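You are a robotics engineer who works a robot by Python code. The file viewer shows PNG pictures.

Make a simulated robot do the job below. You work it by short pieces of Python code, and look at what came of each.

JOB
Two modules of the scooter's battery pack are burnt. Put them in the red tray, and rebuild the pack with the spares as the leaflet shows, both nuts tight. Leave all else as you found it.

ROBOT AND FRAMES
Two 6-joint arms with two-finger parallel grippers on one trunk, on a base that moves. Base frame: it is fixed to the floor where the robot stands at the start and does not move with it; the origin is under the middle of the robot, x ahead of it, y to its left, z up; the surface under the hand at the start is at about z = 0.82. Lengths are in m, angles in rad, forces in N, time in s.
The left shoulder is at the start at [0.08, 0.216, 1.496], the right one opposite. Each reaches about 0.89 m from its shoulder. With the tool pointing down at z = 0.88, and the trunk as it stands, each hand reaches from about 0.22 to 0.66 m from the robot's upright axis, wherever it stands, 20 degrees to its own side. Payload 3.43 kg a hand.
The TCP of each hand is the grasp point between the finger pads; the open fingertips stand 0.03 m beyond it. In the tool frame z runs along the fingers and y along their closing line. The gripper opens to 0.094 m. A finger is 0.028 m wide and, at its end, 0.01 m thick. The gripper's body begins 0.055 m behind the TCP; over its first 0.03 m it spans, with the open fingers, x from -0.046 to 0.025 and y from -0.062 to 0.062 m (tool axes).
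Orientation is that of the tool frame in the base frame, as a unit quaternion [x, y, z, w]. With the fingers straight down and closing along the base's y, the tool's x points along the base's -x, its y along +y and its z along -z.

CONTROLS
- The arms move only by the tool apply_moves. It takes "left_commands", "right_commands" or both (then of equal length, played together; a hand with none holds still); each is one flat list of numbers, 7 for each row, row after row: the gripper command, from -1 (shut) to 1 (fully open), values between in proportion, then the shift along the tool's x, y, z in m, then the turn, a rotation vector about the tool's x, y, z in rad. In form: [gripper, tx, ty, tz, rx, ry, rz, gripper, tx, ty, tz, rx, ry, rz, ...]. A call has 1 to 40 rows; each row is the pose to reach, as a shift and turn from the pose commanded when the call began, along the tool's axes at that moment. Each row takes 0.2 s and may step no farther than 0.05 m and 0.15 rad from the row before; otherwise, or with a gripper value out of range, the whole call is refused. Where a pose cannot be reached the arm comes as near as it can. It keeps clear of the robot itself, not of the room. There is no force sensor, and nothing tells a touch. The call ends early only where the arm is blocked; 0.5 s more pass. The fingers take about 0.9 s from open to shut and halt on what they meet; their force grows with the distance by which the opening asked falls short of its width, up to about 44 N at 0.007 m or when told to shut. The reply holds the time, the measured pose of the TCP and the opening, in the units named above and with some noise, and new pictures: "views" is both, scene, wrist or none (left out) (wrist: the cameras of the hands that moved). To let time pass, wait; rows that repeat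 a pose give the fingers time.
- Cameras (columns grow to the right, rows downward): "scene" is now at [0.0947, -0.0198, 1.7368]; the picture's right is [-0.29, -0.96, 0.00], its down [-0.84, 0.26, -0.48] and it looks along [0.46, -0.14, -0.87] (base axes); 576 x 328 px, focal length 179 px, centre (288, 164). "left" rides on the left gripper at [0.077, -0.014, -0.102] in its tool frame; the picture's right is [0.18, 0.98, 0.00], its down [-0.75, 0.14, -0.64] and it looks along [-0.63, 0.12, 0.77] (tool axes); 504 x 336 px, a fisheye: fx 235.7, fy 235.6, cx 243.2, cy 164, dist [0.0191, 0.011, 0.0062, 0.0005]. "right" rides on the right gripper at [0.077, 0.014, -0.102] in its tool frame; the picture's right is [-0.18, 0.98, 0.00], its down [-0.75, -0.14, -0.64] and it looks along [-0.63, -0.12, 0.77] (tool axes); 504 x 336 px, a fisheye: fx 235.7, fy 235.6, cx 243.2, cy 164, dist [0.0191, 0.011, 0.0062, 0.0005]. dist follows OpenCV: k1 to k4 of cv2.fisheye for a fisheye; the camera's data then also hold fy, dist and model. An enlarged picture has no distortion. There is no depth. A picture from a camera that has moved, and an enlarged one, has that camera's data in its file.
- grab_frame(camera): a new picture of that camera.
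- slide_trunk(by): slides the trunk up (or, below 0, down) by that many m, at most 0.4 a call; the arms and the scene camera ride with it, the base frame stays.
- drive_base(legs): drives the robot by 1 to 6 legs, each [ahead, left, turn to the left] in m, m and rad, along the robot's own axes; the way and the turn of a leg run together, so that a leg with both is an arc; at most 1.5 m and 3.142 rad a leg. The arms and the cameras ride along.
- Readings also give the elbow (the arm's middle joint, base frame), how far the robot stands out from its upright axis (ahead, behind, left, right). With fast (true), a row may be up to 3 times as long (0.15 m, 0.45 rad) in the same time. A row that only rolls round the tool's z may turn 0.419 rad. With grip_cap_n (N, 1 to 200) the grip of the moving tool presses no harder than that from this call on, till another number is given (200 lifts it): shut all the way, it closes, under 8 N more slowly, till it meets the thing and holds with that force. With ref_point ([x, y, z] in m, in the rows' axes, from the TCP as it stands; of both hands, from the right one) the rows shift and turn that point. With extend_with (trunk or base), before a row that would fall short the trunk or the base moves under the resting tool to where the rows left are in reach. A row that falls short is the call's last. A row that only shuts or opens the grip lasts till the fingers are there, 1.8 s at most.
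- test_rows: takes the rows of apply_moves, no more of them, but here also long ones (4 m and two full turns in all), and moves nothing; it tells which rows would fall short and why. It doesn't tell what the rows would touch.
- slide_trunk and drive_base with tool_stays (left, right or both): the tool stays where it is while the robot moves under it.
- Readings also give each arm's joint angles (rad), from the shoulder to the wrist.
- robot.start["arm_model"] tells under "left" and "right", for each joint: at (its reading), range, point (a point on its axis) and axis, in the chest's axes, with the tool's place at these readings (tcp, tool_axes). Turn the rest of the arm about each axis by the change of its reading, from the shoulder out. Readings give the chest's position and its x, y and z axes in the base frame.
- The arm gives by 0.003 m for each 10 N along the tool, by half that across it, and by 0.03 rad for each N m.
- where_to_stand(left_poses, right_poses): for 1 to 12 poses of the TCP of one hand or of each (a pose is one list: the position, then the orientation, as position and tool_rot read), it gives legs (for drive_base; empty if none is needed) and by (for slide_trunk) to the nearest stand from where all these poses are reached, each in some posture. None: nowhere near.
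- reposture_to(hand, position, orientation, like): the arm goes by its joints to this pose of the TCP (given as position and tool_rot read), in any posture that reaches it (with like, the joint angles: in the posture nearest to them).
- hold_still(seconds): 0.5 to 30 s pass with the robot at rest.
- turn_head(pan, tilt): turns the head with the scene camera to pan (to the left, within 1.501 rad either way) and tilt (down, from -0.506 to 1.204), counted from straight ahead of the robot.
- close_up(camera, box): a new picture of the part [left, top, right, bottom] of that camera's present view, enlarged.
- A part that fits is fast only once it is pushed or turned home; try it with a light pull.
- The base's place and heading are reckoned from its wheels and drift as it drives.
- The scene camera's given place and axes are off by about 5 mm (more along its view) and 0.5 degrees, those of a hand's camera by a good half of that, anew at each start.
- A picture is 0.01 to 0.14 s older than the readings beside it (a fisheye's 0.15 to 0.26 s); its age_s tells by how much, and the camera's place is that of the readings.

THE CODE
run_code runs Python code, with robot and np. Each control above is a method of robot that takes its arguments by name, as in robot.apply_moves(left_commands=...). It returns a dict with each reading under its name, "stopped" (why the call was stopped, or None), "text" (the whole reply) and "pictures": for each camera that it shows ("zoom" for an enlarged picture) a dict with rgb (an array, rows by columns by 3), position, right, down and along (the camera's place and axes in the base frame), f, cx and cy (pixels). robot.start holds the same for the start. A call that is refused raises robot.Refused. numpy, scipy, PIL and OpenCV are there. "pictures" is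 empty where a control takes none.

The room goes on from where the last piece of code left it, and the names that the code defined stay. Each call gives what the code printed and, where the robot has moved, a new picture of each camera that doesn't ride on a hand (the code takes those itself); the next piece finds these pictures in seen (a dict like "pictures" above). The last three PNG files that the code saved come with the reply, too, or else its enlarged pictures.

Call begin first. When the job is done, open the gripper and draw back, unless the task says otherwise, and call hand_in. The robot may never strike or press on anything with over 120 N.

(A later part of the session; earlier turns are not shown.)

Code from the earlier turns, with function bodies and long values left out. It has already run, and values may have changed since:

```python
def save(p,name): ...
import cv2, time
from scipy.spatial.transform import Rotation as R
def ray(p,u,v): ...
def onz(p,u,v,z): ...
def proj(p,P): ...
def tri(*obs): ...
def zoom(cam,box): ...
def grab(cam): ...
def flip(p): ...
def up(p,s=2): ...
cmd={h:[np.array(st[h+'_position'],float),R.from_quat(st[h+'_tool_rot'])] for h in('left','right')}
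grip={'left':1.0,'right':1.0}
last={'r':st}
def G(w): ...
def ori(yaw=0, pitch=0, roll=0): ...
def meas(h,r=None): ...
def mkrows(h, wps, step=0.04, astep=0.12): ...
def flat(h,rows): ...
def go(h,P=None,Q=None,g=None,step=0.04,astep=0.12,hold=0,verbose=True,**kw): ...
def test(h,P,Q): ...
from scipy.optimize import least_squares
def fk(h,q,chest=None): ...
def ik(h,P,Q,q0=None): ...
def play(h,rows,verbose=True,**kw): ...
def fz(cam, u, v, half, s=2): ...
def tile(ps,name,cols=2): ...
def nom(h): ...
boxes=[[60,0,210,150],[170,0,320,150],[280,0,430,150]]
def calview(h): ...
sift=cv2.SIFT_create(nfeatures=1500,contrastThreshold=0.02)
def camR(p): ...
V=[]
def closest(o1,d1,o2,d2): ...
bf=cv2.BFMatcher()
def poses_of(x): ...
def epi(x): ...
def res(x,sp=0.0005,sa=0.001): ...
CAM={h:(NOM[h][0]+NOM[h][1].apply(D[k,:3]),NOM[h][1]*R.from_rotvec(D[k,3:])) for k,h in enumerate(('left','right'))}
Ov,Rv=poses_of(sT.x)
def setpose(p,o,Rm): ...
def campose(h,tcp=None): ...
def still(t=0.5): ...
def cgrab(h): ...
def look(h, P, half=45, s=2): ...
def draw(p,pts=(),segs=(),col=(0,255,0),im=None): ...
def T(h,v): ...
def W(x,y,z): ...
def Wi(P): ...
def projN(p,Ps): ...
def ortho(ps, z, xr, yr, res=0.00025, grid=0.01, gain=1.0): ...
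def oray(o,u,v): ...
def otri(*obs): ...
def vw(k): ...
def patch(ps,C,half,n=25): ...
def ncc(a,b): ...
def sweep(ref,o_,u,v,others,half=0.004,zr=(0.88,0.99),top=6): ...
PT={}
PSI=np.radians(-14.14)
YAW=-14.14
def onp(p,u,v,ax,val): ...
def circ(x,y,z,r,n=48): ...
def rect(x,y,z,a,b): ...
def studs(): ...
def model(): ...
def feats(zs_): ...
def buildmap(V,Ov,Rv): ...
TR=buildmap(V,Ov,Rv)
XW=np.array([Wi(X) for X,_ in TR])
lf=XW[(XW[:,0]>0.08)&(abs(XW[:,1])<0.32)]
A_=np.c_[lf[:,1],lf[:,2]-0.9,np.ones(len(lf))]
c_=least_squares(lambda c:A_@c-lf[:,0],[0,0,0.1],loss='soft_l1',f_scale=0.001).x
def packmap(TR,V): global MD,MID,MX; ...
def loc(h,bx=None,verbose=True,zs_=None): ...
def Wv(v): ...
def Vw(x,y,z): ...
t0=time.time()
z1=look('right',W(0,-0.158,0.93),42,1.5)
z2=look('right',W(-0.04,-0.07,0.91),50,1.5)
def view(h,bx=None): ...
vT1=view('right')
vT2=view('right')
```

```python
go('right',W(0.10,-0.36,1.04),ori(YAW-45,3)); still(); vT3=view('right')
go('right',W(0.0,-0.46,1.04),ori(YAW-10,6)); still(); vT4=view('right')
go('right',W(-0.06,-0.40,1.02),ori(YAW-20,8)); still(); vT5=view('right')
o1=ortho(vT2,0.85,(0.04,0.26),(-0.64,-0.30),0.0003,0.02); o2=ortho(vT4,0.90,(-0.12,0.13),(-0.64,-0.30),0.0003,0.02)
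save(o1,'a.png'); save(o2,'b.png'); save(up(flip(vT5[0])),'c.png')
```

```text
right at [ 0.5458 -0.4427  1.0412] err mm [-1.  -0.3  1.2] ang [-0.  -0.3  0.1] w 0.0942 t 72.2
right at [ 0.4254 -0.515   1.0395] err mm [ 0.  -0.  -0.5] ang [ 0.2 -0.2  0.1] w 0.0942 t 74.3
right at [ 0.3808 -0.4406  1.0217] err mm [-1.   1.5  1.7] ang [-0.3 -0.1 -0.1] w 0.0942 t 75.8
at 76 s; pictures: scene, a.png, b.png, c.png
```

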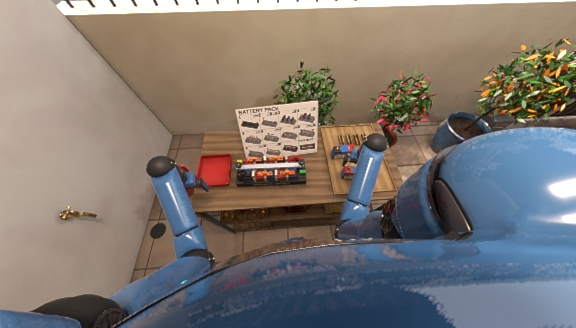

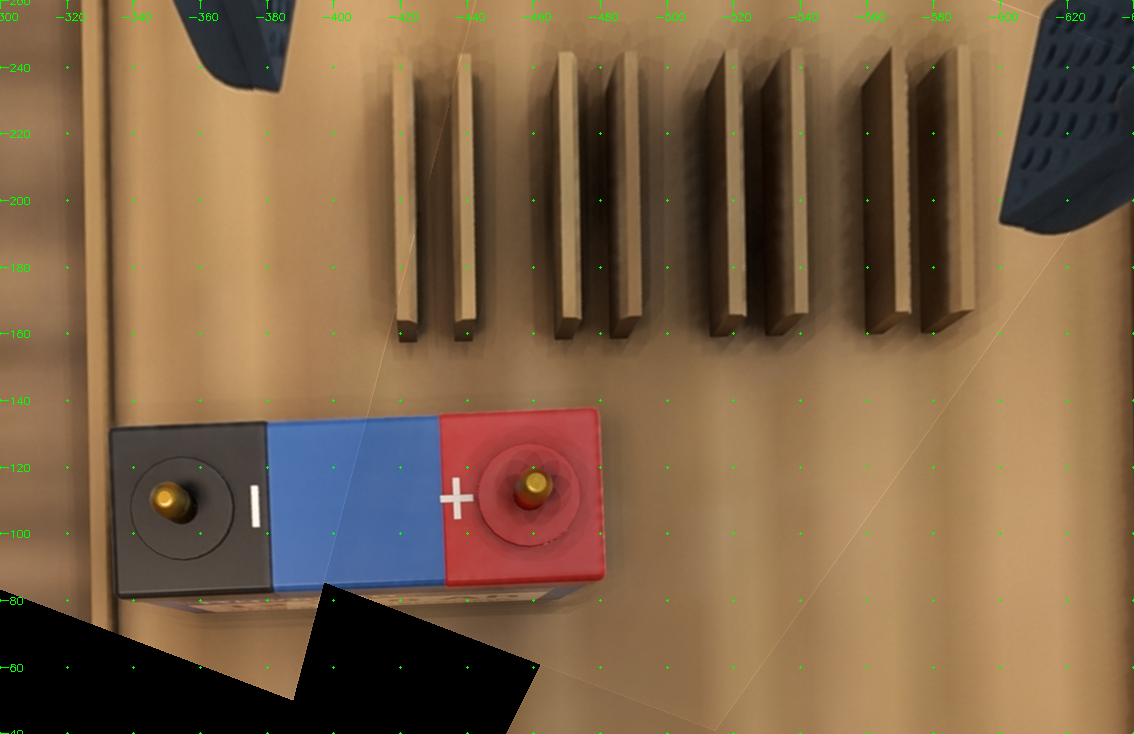

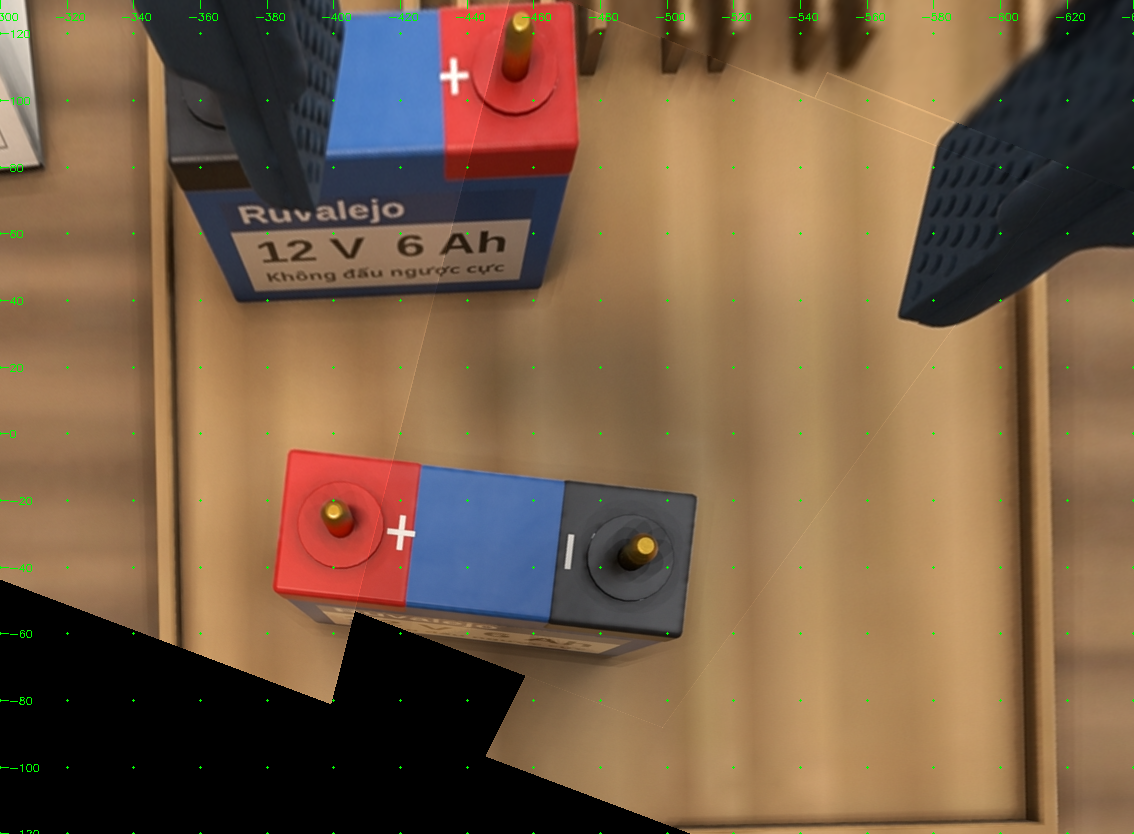

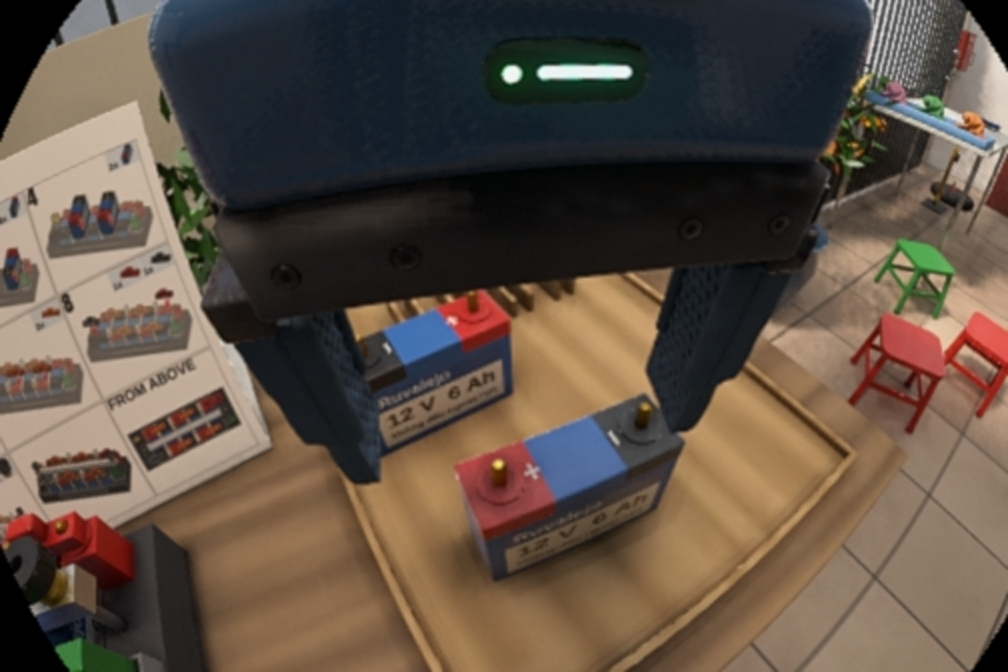

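```python
def sweep(ref,o_,u,v,others,half=0.004,zr=(0.88,0.99),top=6):
    o,d=oray(o_,u,v) if 'xr' in o_ else ray(o_,u,v); zs_=np.arange(zr[0],zr[1],0.0004); sc=[]
    for z in zs_:
        C=o+d*(z-o[2])/d[2]; a=patch(ref,C,half); s=[]
        for ov in others:
            b=patch(ov,C,half) if a is not None else None
            s.append(ncc(a,b) if b is not None else 0)
        sc.append(np.mean(sorted(s)[::-1][:top]))
    k=int(np.argmax(sc)); C=o+d*(zs_[k]-o[2])/d[2]
    return C,round(sc[k],2)
allT=[vT1,vT2,vT3,vT4,vT5,vw(9)]
def sw(ref,o_,pts,allv,zr,top=3):
    for k,(u,v,hf) in pts.items():
        C,sc=sweep(ref,o_,u,v,[a for a in allv if a is not ref],hf,zr,top); PT[k]=C; print(k,np.round(Wi(C)*1000,1),sc)
sw(vT2,o1,dict(A_plus=(456,498,.006),A_minus=(255,506,.006),A_c1=(598,409,.004),A_c2=(604,578,.004),A_c3=(111,429,.004),A_c4=(117,595,.004)),allT,(0.87,0.93))
sw(vT4,o2,dict(B_plus=(401,532,.006),B_minus=(569,551,.006),B_c1=(290,451,.004),B_c2=(275,590,.004),B_c3=(696,495,.004),B_c4=(681,635,.004)),allT,(0.87,0.93))
sw(vT2,o1,dict(r1n=(406,320,.006),r2n=(466,319,.006),r3n=(571,317,.006),r4n=(634,316,.006),r5n=(738,315,.006),r6n=(801,313,.006),r7n=(903,312,.006),r8n=(966,310,.006),r2f=(464,54,.006),r3f=(567,53,.006),r5f=(731,50,.006),r8f=(963,46,.006),rim=(96,200,.008)),allT,(0.81,0.88),2)
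sw(vT4,o2,dict(floor1=(760,400,.03),floor2=(900,600,.03),table=(70,400,.03),corner=(1040,822,.008),Abot=(541,288,.004),Abot2=(238,300,.004)),allT,(0.80,0.86),2)
```

```text
A_plus [ 101.2 -435.2  908. ] 0.81
A_minus [  99.3 -386.4  908. ] 0.84
A_c1 [ 123.6 -470.1  904.8] 0.55
A_c2 [  82.  -471.5  905.6] 0.71
A_c3 [ 126.7 -339.6  870. ] 0.72
A_c4 [  79.8 -343.1  876. ] 0.55
B_plus [ -31.2 -420.5  906.8] 0.77
B_minus [ -36.7 -469.5  906.8] 0.79
B_c1 [  -6.2 -387.5  902.8] 0.67
B_c2 [ -47.7 -383.4  904.4] 0.62
B_c3 [ -19.9 -507.1  905.2] 0.86
B_c4 [ -61.  -502.8  904.8] 0.75
r1n [ 164.5 -421.8  848.4] 0.77
r2n [ 164.3 -439.8  850. ] 0.78
r3n [ 166.  -471.8  846.8] 0.76
r4n [ 165.3 -490.3  849.6] 0.73
r5n [ 166.2 -522.   848. ] 0.87
r6n [ 166.2 -540.4  849.6] 0.84
r7n [ 166.7 -571.3  849.2] 0.82
r8n [ 167.6 -590.7  848.4] 0.87
r2f [ 246.  -439.3  846.4] 0.74
r3f [ 246.5 -470.7  846. ] 0.76
r5f [ 248.9 -521.2  843.6] 0.73
r8f [ 246.2 -588.9  850. ] 0.88
rim [ 208.2 -322.9  832. ] 0.74
floor1 [  44.1 -564.   813.6] 0.91
floor2 [ -39.4 -613.9  826. ] 0.93
table [  37.3 -289.6  830.8] 0.93
corner [-125.8 -663.7  832.8] 0.81
Abot [  81.8 -472.3  828.8] 0.94
Abot2 [  77.3 -354.1  828.4] 0.88
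at 76 s; pictures: none, as the robot has not moved
```

```python
go('right',W(-0.10,-0.25,1.02),ori(YAW+20,15))
go('right',W(-0.12,-0.02,1.06),ori(YAW+80,40))
go('left',W(-0.12,0.16,1.03),ori(YAW-90,0),g=G(0.044)); still(1.0)
z=look('right',T('left',[0,0,-0.015]),50,2); 
segs=[[T('left',[-0.014,y,zz]) for zz in(-0.06,0.03)] for y in(-0.035,-0.032,-0.022,0.022,0.032,0.035)]+[[T('left',[-0.014,y,zz]) for y in(-0.05,0.05)] for zz in(0.03,0.02,0.01,0,-0.01)]
save(draw(z,segs=segs),'a.png'); save(z,'b.png'); print(last['r']['left_grip_width'])
```

```text
right at [ 0.382  -0.2863  1.0196] err mm [ 2.3  0.6 -0.4] ang [0.1 0.3 0.2] w 0.0942 t 77.9
right at [ 0.4146 -0.0582  1.0617] err mm [-1.9  0.8  1.7] ang [-0.  -0.1 -0.1] w 0.0942 t 80.4
left at [0.4598 0.115  1.0291] err mm [-0.7 -0.6 -0.9] ang [ 0.1 -0.3  0.1] w 0.0439 t 84.0
0.0439
at 85 s; pictures: scene, a.png, b.png
```

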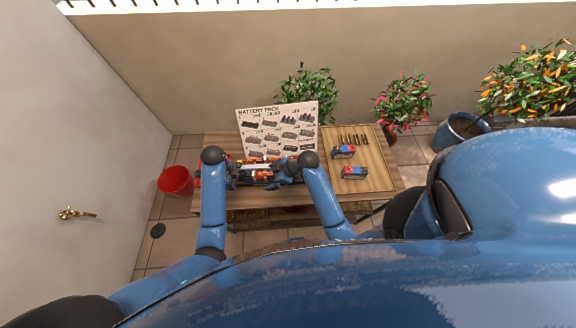

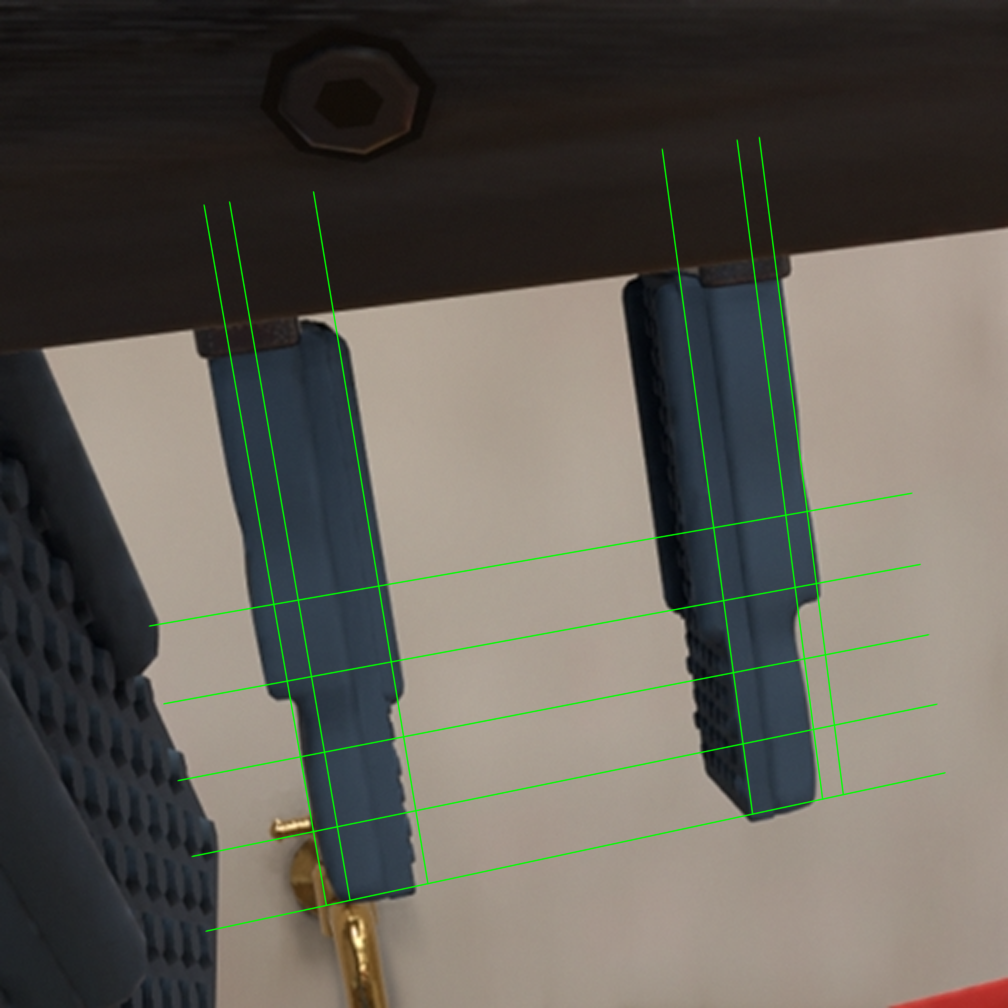

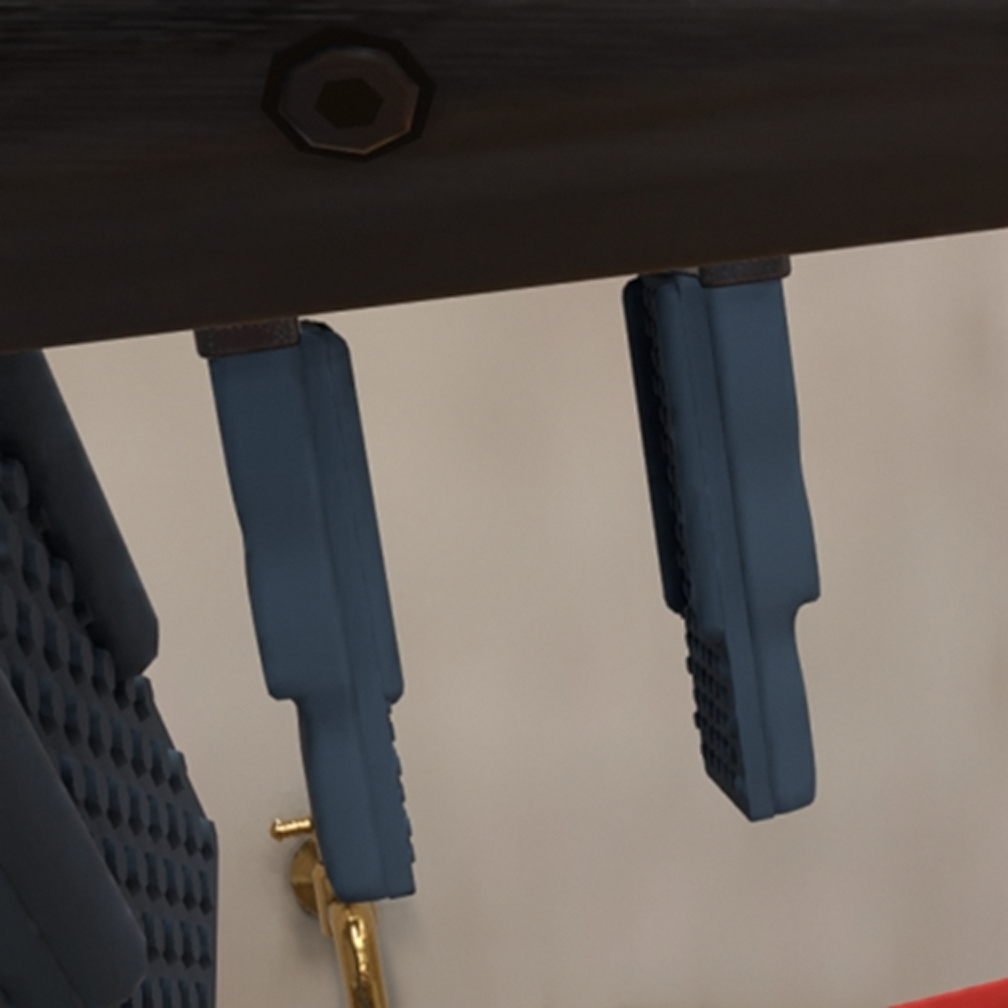

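```python
go('left',W(-0.12,0.26,1.02),ori(YAW-20,5),g=G(0.016))
go('right',W(-0.12,-0.25,1.02),ori(YAW+20,10),g=G(0.016)); still(1.0)
FZ={h:look(h,T(h,[0,0,0.025]),42,1.5) for h in('left','right')}
out=[]
for h in FZ:
    w=last['r'][h+'_grip_width']/2; print(w)
    segs=[[T(h,[-0.014,y,0.0]),T(h,[-0.014,y,0.03]),T(h,[0.014,y,0.03]),T(h,[0.014,y,0.0])] for y in(-w,w)]
    out.append(draw(FZ[h],segs=segs))
g_=lambda p,k=1.6:{**p,'rgb':(255*(p['rgb']/255.)**(1/k)).astype(np.uint8)}
tile([g_(FZ['left']),g_(FZ['right']),g_(out[0]),g_(out[1])],'a.png',2)
```

```text
left at [0.485  0.2133 1.0184] err mm [ 0.1  0.8 -1.6] ang [-0.1 -0.1  0. ] w 0.0162 t 87.6
right at [ 0.36   -0.281   1.0192] err mm [-0.3  1.  -0.8] ang [ 0.1 -0.2  0.1] w 0.0158 t 90.2
0.0081
0.0079
at 91 s; pictures: scene, a.png
```

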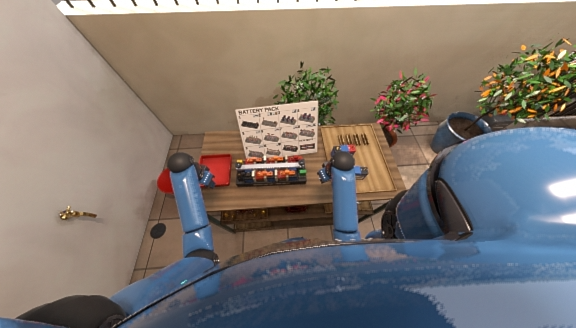

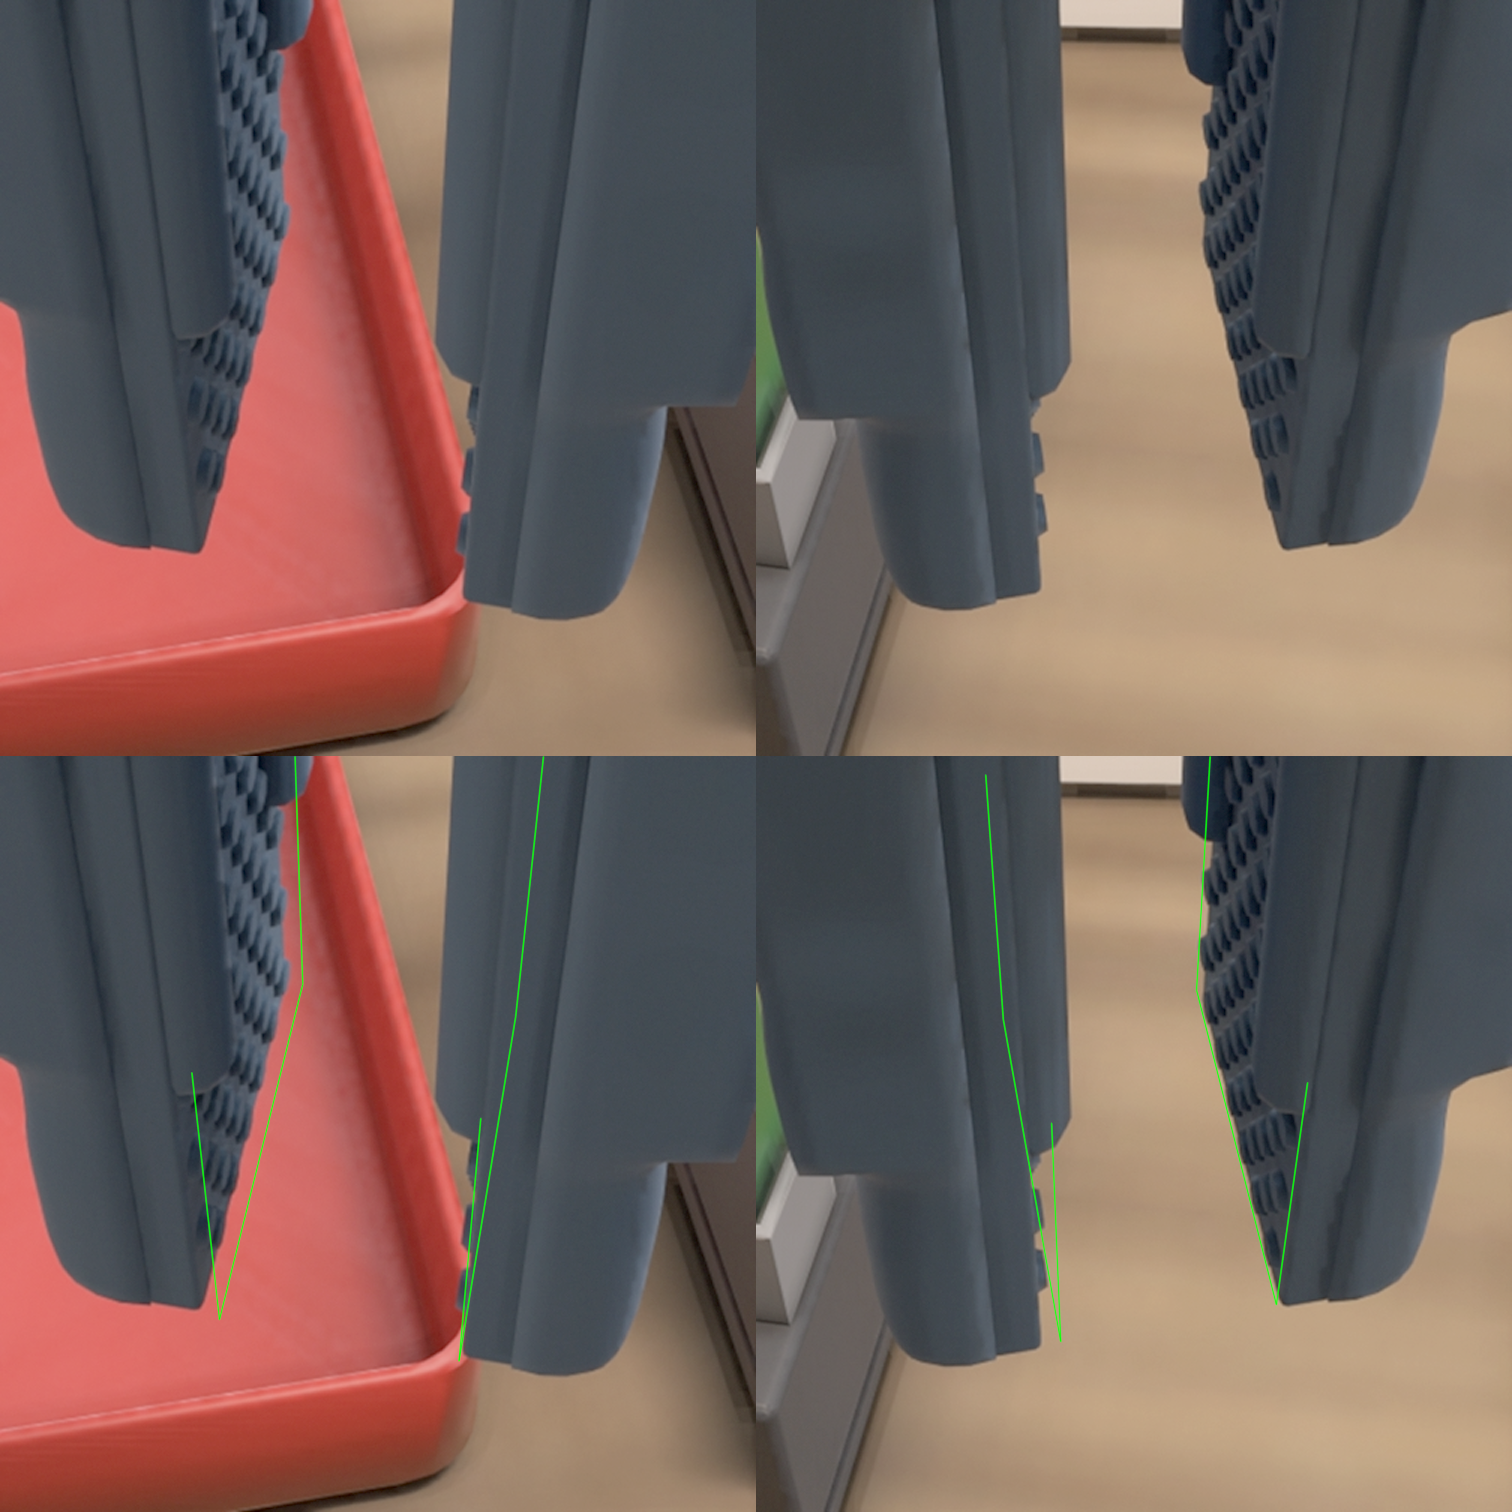

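```python
for h in CAM: CAM[h]=(CAM[h][0]-np.array([0,0.0005,0]),CAM[h][1])
go('left',W(-0.05,0.30,1.04),ori(YAW-10,3),g=1); still(); vL1=view('left')
go('left',W(0.04,0.28,1.05),ori(YAW+10,3)); still(); vL2=view('left')
go('left',W(-0.10,0.50,1.02),ori(YAW-10,3)); go('right',W(-0.12,-0.70,1.02),ori(YAW,10),g=1); still()
ZS=[zoom('scene',b) for b in([185,125,285,225],[255,120,355,220],[320,110,420,210])]
o=ortho(ZS,0.82,(-0.25,0.40),(-0.75,0.50),0.0008,0.05); save(o,'a.png')
o=ortho(vL1,0.82,(-0.19,0.20),(0.10,0.45),0.0004,0.02); save(o,'b.png')
oL=ortho(vL2,0.85,(-0.10,0.20),(0.14,0.45),0.0004,0.02); save(oL,'c.png')
```

```text
left at [0.5625 0.2364 1.039 ] err mm [-0.   2.2 -1. ] ang [-0.3  0.  -0.2] w 0.0938 t 92.4
left at [0.6418 0.1947 1.049 ] err mm [-3.1  1.9 -1. ] ang [ 0.3 -0.3  0.3] w 0.0938 t 94.0
left at [0.5609 0.442  1.0236] err mm [-2.   1.6  3.6] ang [-0.2 -0.2  0.2] w 0.0938 t 96.5
right at [ 0.2504 -0.7154  1.0223] err mm [0.  3.  2.3] ang [ 0.2 -0.1  0.1] w 0.094 t 99.6
at 100 s; pictures: scene, a.png, b.png, c.png
```

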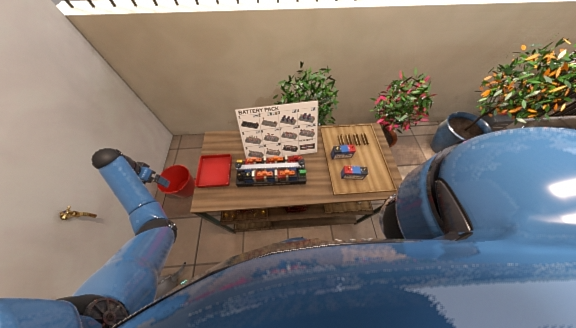

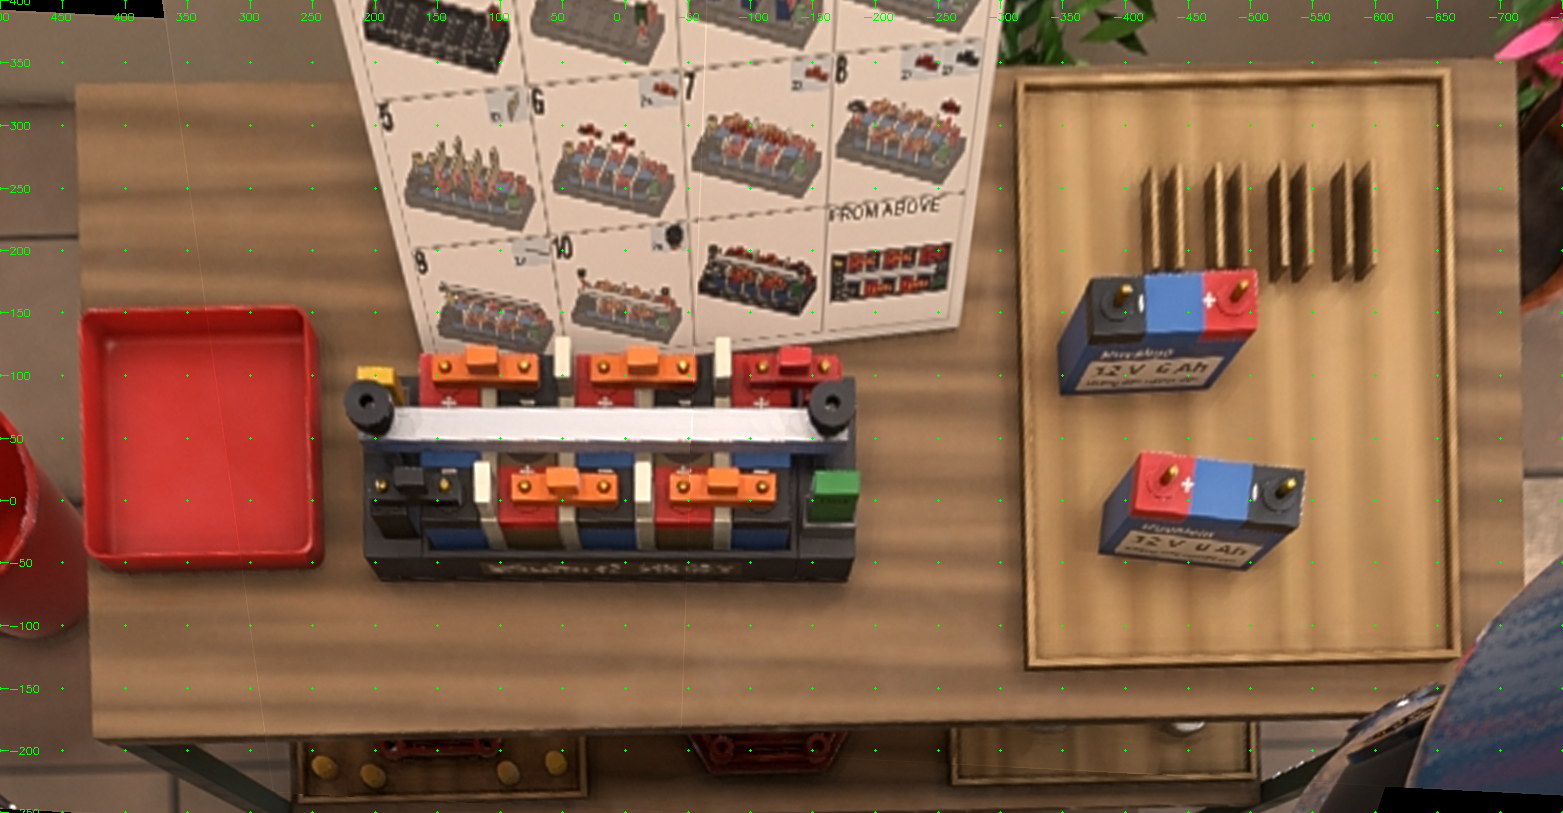

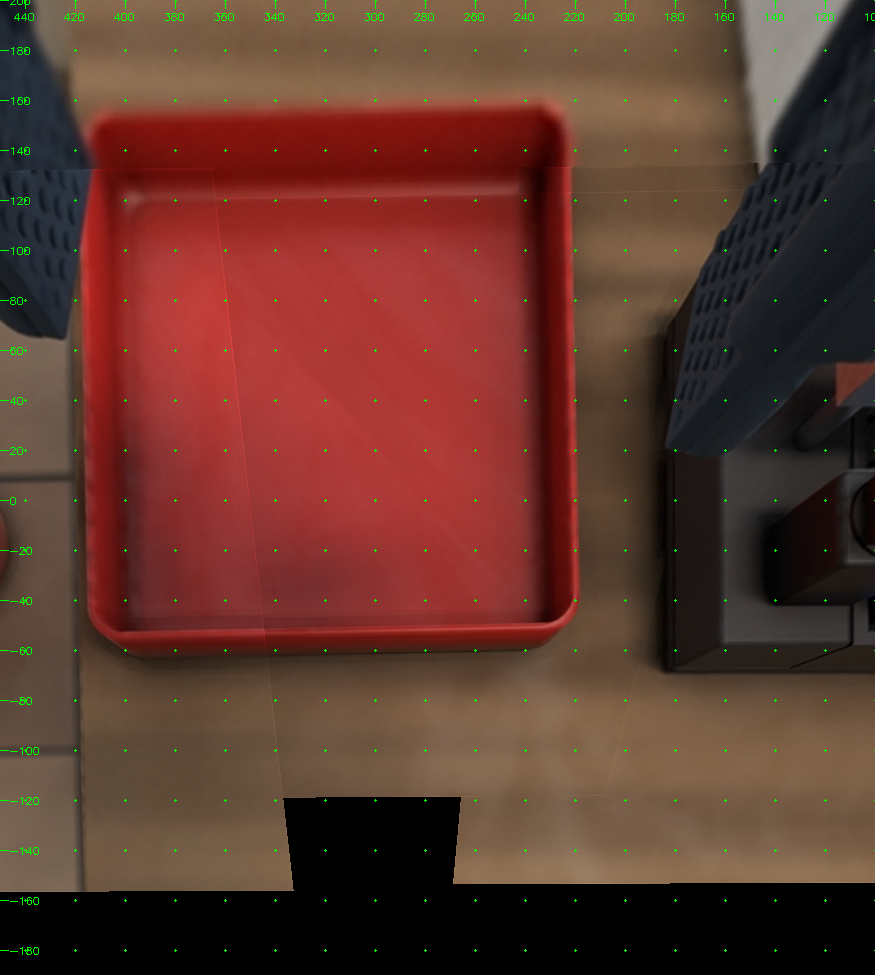

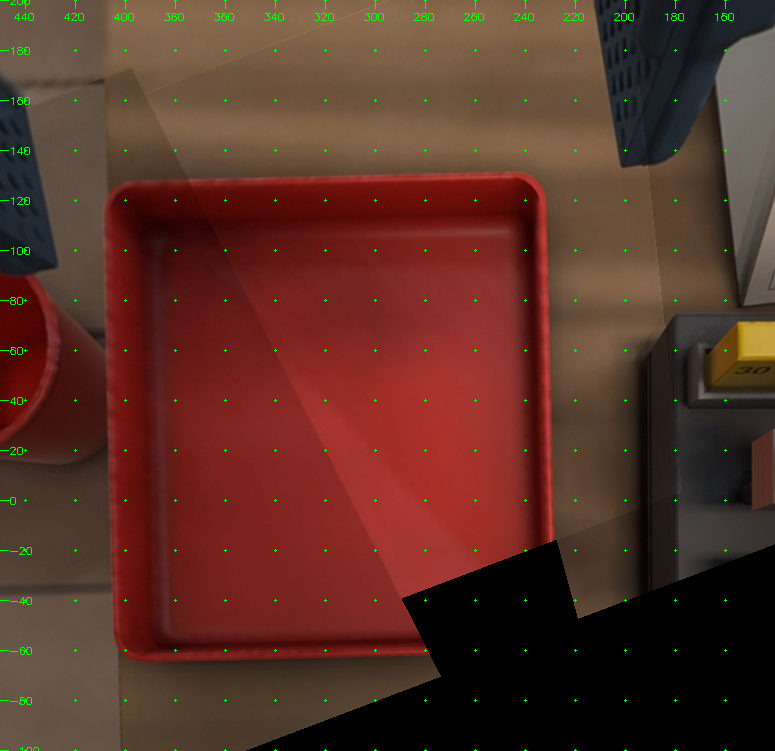

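```python
Q0=ori(YAW)
NR=(0.0,-0.1584); NL=(0.0,0.1584)
for z_ in(1.0,1.02,1.04): print(ik('right',W(*NR,z_),Q0)[1:],ik('left',W(*NL,z_),Q0)[1:])
go('left',W(-0.10,0.33,1.02),ori(YAW,3))
go('right',W(-0.08,-0.25,1.02),ori(YAW,8),g=G(0.05))
go('right',W(*NR,1.005),Q0); still(); loc('right')
z=look('right',W(*NR,0.95),50,1.5); p=cgrab('right')
tile([draw(z,segs=model())],'a.png',1); save(up(flip(p)),'b.png')
```

```text
(1.5496671790043316e-10, 0.13563295468593983) (5.1956099292615915e-11, 0.26395149162402953)
(1.8785568923265315e-10, 0.07559825132544362) (3.6606020714941684e-11, 0.20439630189754876)
(2.257319021513048e-10, 0.01597866890948718) (3.1737715876591236e-11, 0.14657848807472407)
left at [0.5186 0.2734 1.0186] err mm [-2.8 -2.1 -1.4] ang [ 0.2 -0.4 -0.1] w 0.0938 t 101.5
right at [ 0.3998 -0.2902  1.0233] err mm [0.7 1.6 3.3] ang [-0.1  0.3 -0.3] w 0.0504 t 104.5
right at [ 0.4993 -0.2196  1.0068] err mm [0.3 2.9 1.8] ang [ 0.2 -0.1  0. ] w 0.0504 t 105.9
loc right inl 148 / 163 pack 20 pos [   0.5 -156.3 1007. ] vis-read [ 0.6 -0.9  0.4] vis-cmd [0.5 2.1 2. ] rot-cmd [ 4.8 -1.8  0.7] sd [0.3 0.2 0.4]
at 106 s; pictures: scene, a.png, b.png
```

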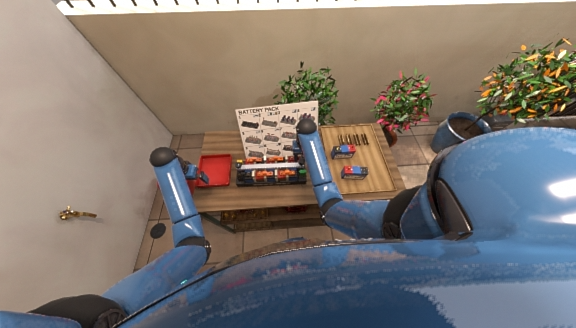

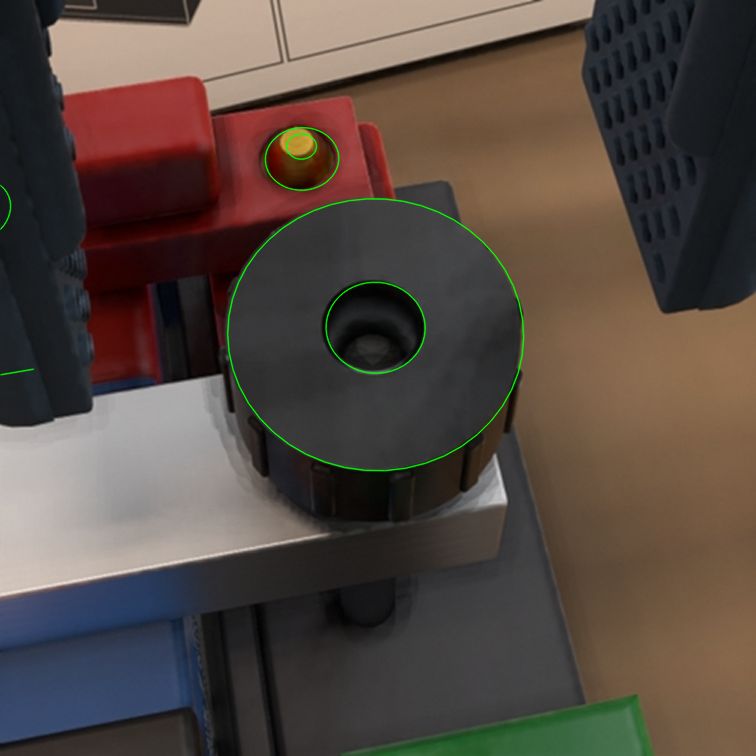

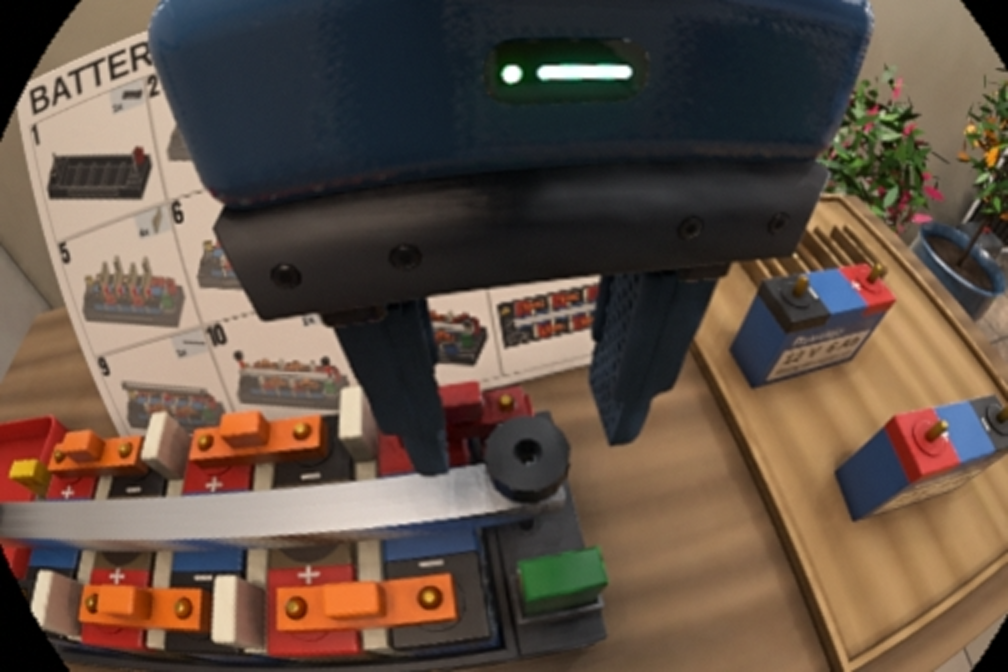

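```python
def sync(h,verbose=True,bx=None,t=0.5):
    still(t); tcp,n_=loc(h,bx,verbose)
    if n_>=8: cmd[h]=[tcp[0].copy(),tcp[1]]
    else:
        P,Q=meas(h); a=0.6
        cmd[h]=[cmd[h][0]+a*(P-cmd[h][0]),R.from_rotvec(a*(Q*cmd[h][1].inv()).as_rotvec())*cmd[h][1]]
        rr_=dict(last['r']); rr_[h+'_position']=list(cmd[h][0]); rr_[h+'_tool_rot']=list(cmd[h][1].as_quat()); last['r']=rr_
    return n_
sync('right')
go('right',W(*NR,0.995),Q0); sync('right')
go('right',W(*NR,0.9725),Q0,step=0.01); sync('right')
z=look('right',W(*NR,0.95),55,1.5); save(draw(z,segs=model()),'a.png')
```

```text
loc right inl 152 / 165 pack 18 pos [   0.2 -156.5 1006.9] vis-read [ 0.7 -0.9  0.2] vis-cmd [0.2 1.9 1.9] rot-cmd [ 4.8 -3.3  0.8] sd [0.3 0.2 0.4]
right at [ 0.4992 -0.2235  0.9934] err mm [ 0.2 -1.  -1.6] ang [-0.2  0.   0. ] w 0.0504 t 107.6
loc right inl 104 / 119 pack 18 pos [   1.  -159.2  994.1] vis-read [ 0.7 -0.2  0.8] vis-cmd [ 1.  -0.8 -0.9] rot-cmd [-3.6 -0.9  0.6] sd [0.3 0.2 0.4]
right at [ 0.4981 -0.2226  0.9723] err mm [-0.9 -0.1 -0.2] ang [-0.2  0.   0. ] w 0.0504 t 109.2
loc right inl 29 / 35 pack 8 pos [  -1.4 -158.6  972.1] vis-read [-0.7  0.2 -0.3] vis-cmd [-1.4 -0.2 -0.4] rot-cmd [-3.8 -0.4  1.1] sd [0.3 0.3 0.6]
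at 110 s; pictures: scene, a.png
```

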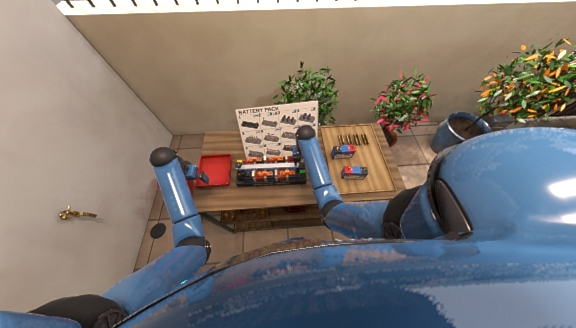

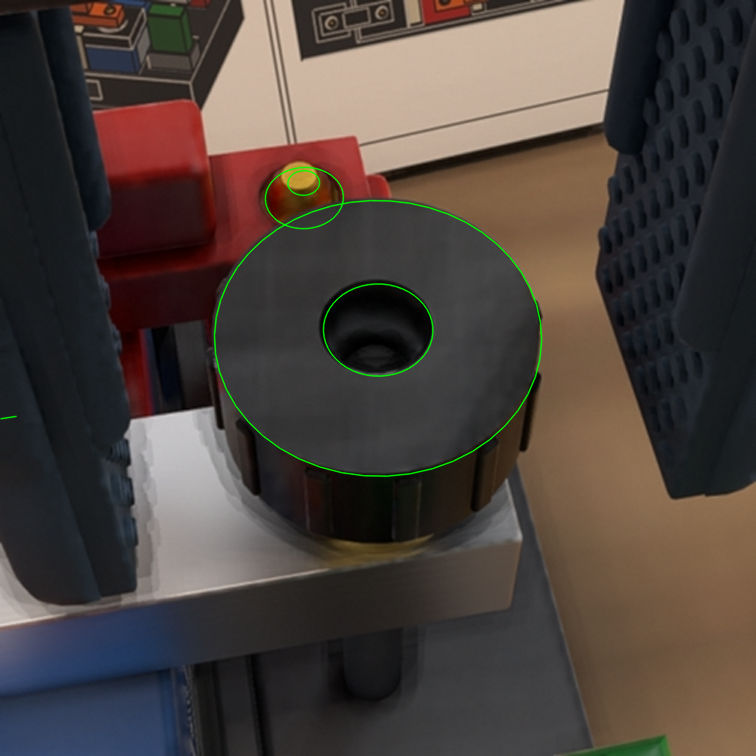

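```python
def setgrip(h,g,n=1,**kw):
    r=play(h,[(cmd[h][0],cmd[h][1],g)]*n,False,**kw); print(h,'grip',r[h+'_grip_width'],'pos',np.round(Wi(meas(h)[0])*1000,1),'t',r['clock']); return r
def yawof(Q): 
    v=Q.apply([0,1,0]); return np.degrees(np.arctan2(-v[0],v[1]))
def turn(h,deg,dz=0.0,astep=0.14,g=None,hold=1):
    P,Q=cmd[h]; n_=int(np.ceil(abs(np.radians(deg))/astep)); g=grip[h] if g is None else g
    rows=[(P+np.array([0,0,dz*i/n_]),Q*R.from_euler('z',-deg*i/n_,degrees=True),g) for i in range(1,n_+1)]
    r=play(h,rows+[rows[-1]]*hold,False); p,Qm=meas(h)
    print(h,'turned',deg,'pos',np.round(Wi(p)*1000,1),'cmd',np.round(Wi(cmd[h][0])*1000,1),'lag deg',np.round(np.degrees((Qm*cmd[h][1].inv()).as_rotvec()),1),'q6',r[h+'_joint angles'][6],'w',r[h+'_grip_width']); return r
go('right',W(*NR,0.9725),Q0)
setgrip('right',-1); still(0.5)
za=look('right',W(*NR,0.95),55,1.5)
turn('right',45); still()
zb=look('right',W(*NR,0.95),55,1.5)
turn('right',45); still()
zc_=look('right',W(*NR,0.95),55,1.5)
tile([draw(z,segs=model()) for z in(za,zb,zc_)],'a.png',2)
```

```text
right at [ 0.4981 -0.2226  0.9719] err mm [-0.9 -0.1 -0.6] ang [0.4 0.4 0. ] w 0.0504 t 110.2
right grip 0.0297 pos [  -1.4 -158.4  972.2] t 111.2
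right turned 45 pos [  -1.  -159.   972.3] cmd [  -0.  -158.4  972.5] lag deg [ 0.2  0.2 -0.4] q6 -0.55 w 0.0297
right turned 45 pos [  -0.1 -158.4  973.8] cmd [  -0.  -158.4  972.5] lag deg [ 0.1  0.2 -0.2] q6 -1.34 w 0.0297
at 116 s; pictures: scene, a.png
```

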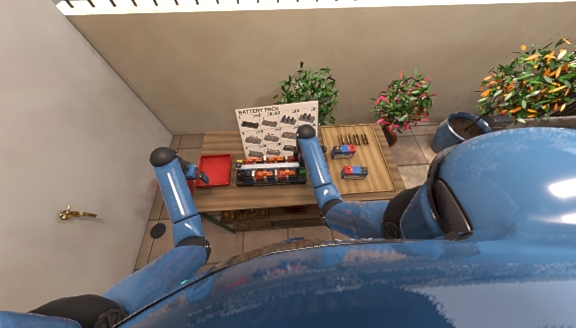

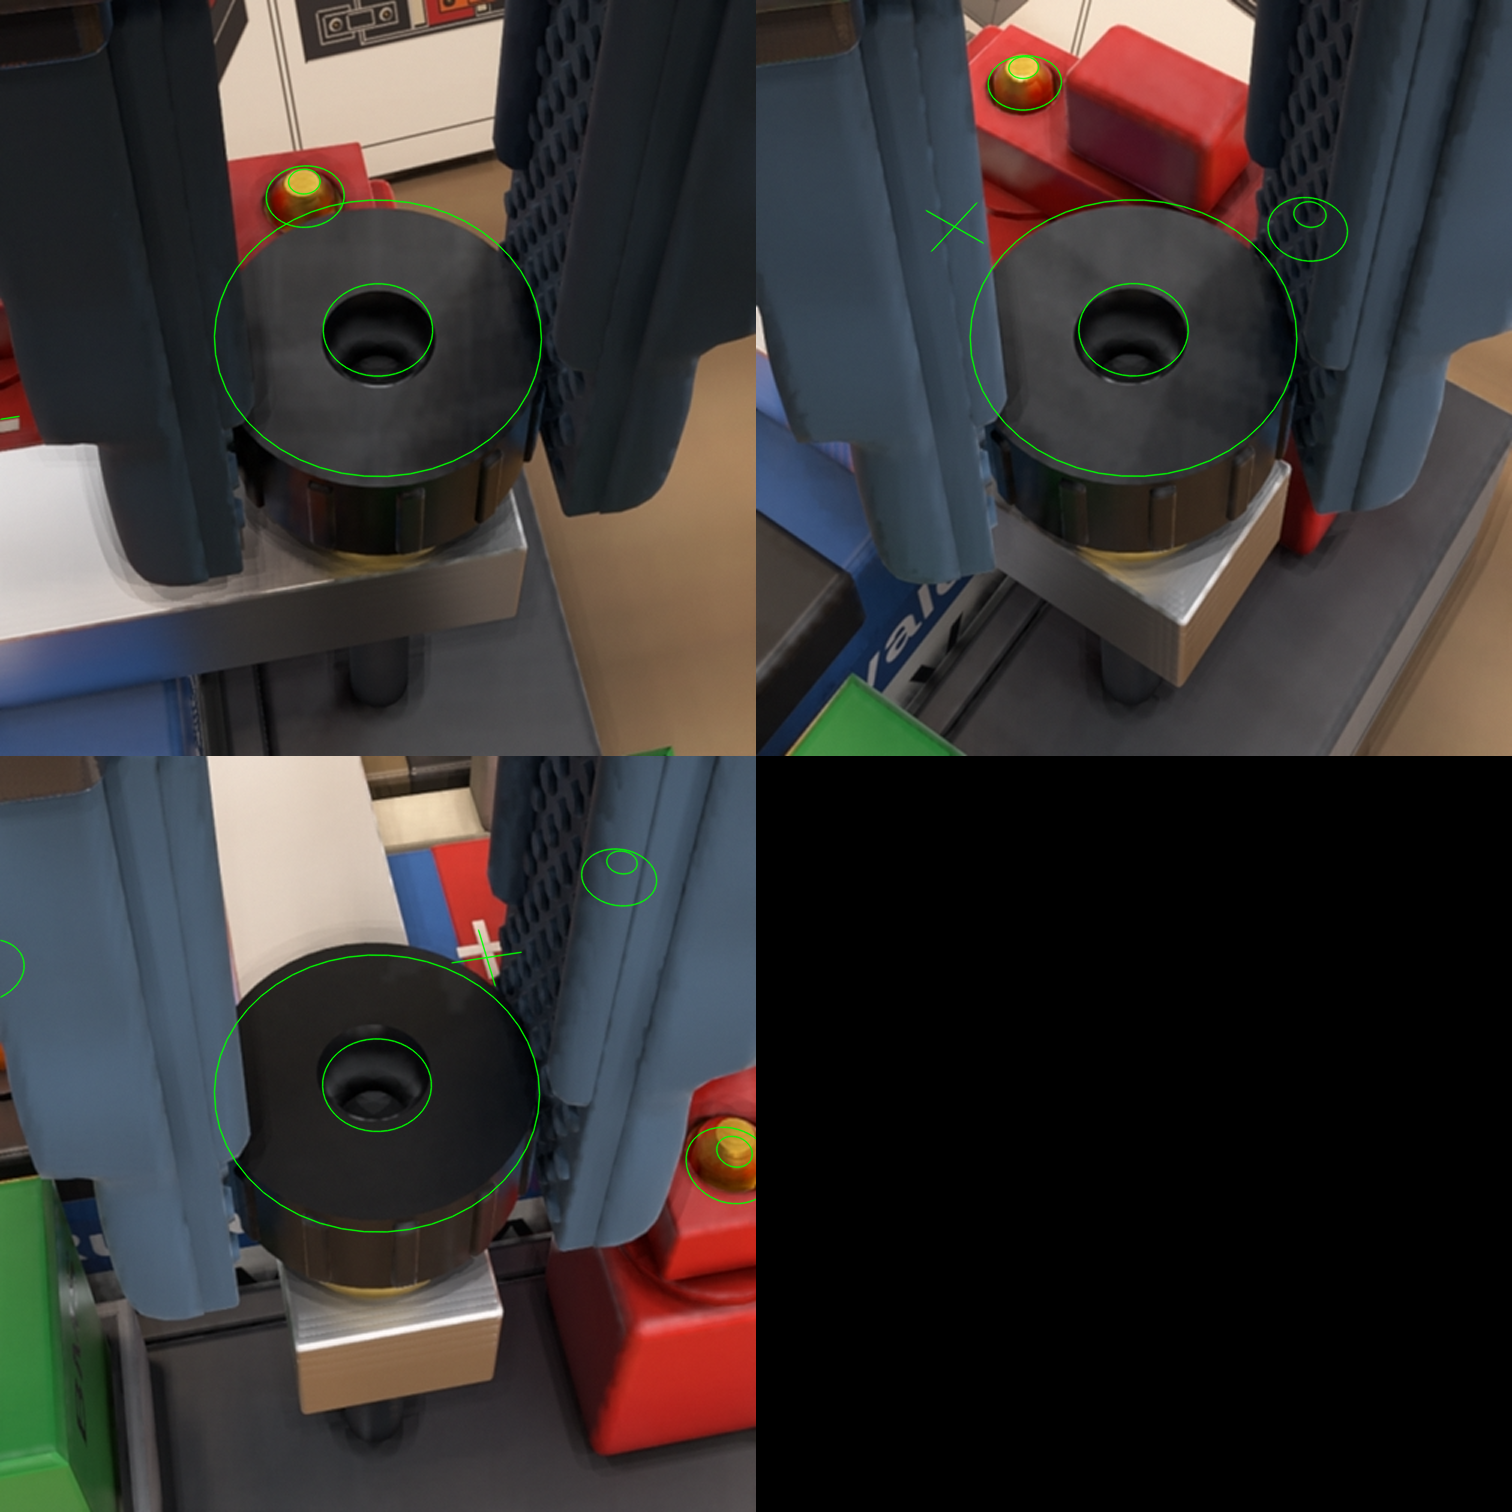

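```python
def roll(h,deg,g=None):
    # pure roll, big steps
    return turn(h,deg,0.0,astep=0.35,g=g,hold=0)
turn('right',80,0.001)
setgrip('right',G(0.048))
roll('right',-170); sync('right')
z=look('right',W(*NR,0.95),55,1.5)
save(draw(z,segs=[circ(*NR,zz,0.0155) for zz in(0.956,0.958,0.960)]+[circ(*NR,0.956,0.0052)]),'a.png')
```

```text
right turned 80 pos [   1.5 -158.6  973.3] cmd [  -0.  -158.4  973.5] lag deg [0.1 0.3 0. ] q6 -2.737 w 0.0297
right grip 0.0477 pos [  -1.2 -160.3  974. ] t 119.0
right turned -170 pos [  -1.  -158.6  971.9] cmd [  -0.  -158.4  973.5] lag deg [ 0.2  0.1 -0.5] q6 0.234 w 0.0477
loc right inl 50 / 58 pack 10 pos [   0.1 -158.7  973.5] vis-read [ 1.1 -0.6  0.5] vis-cmd [ 0.1 -0.3 -0. ] rot-cmd [ 4.8 -0.  -2.3] sd [0.3 0.3 0.5]
at 122 s; pictures: scene, a.png
```

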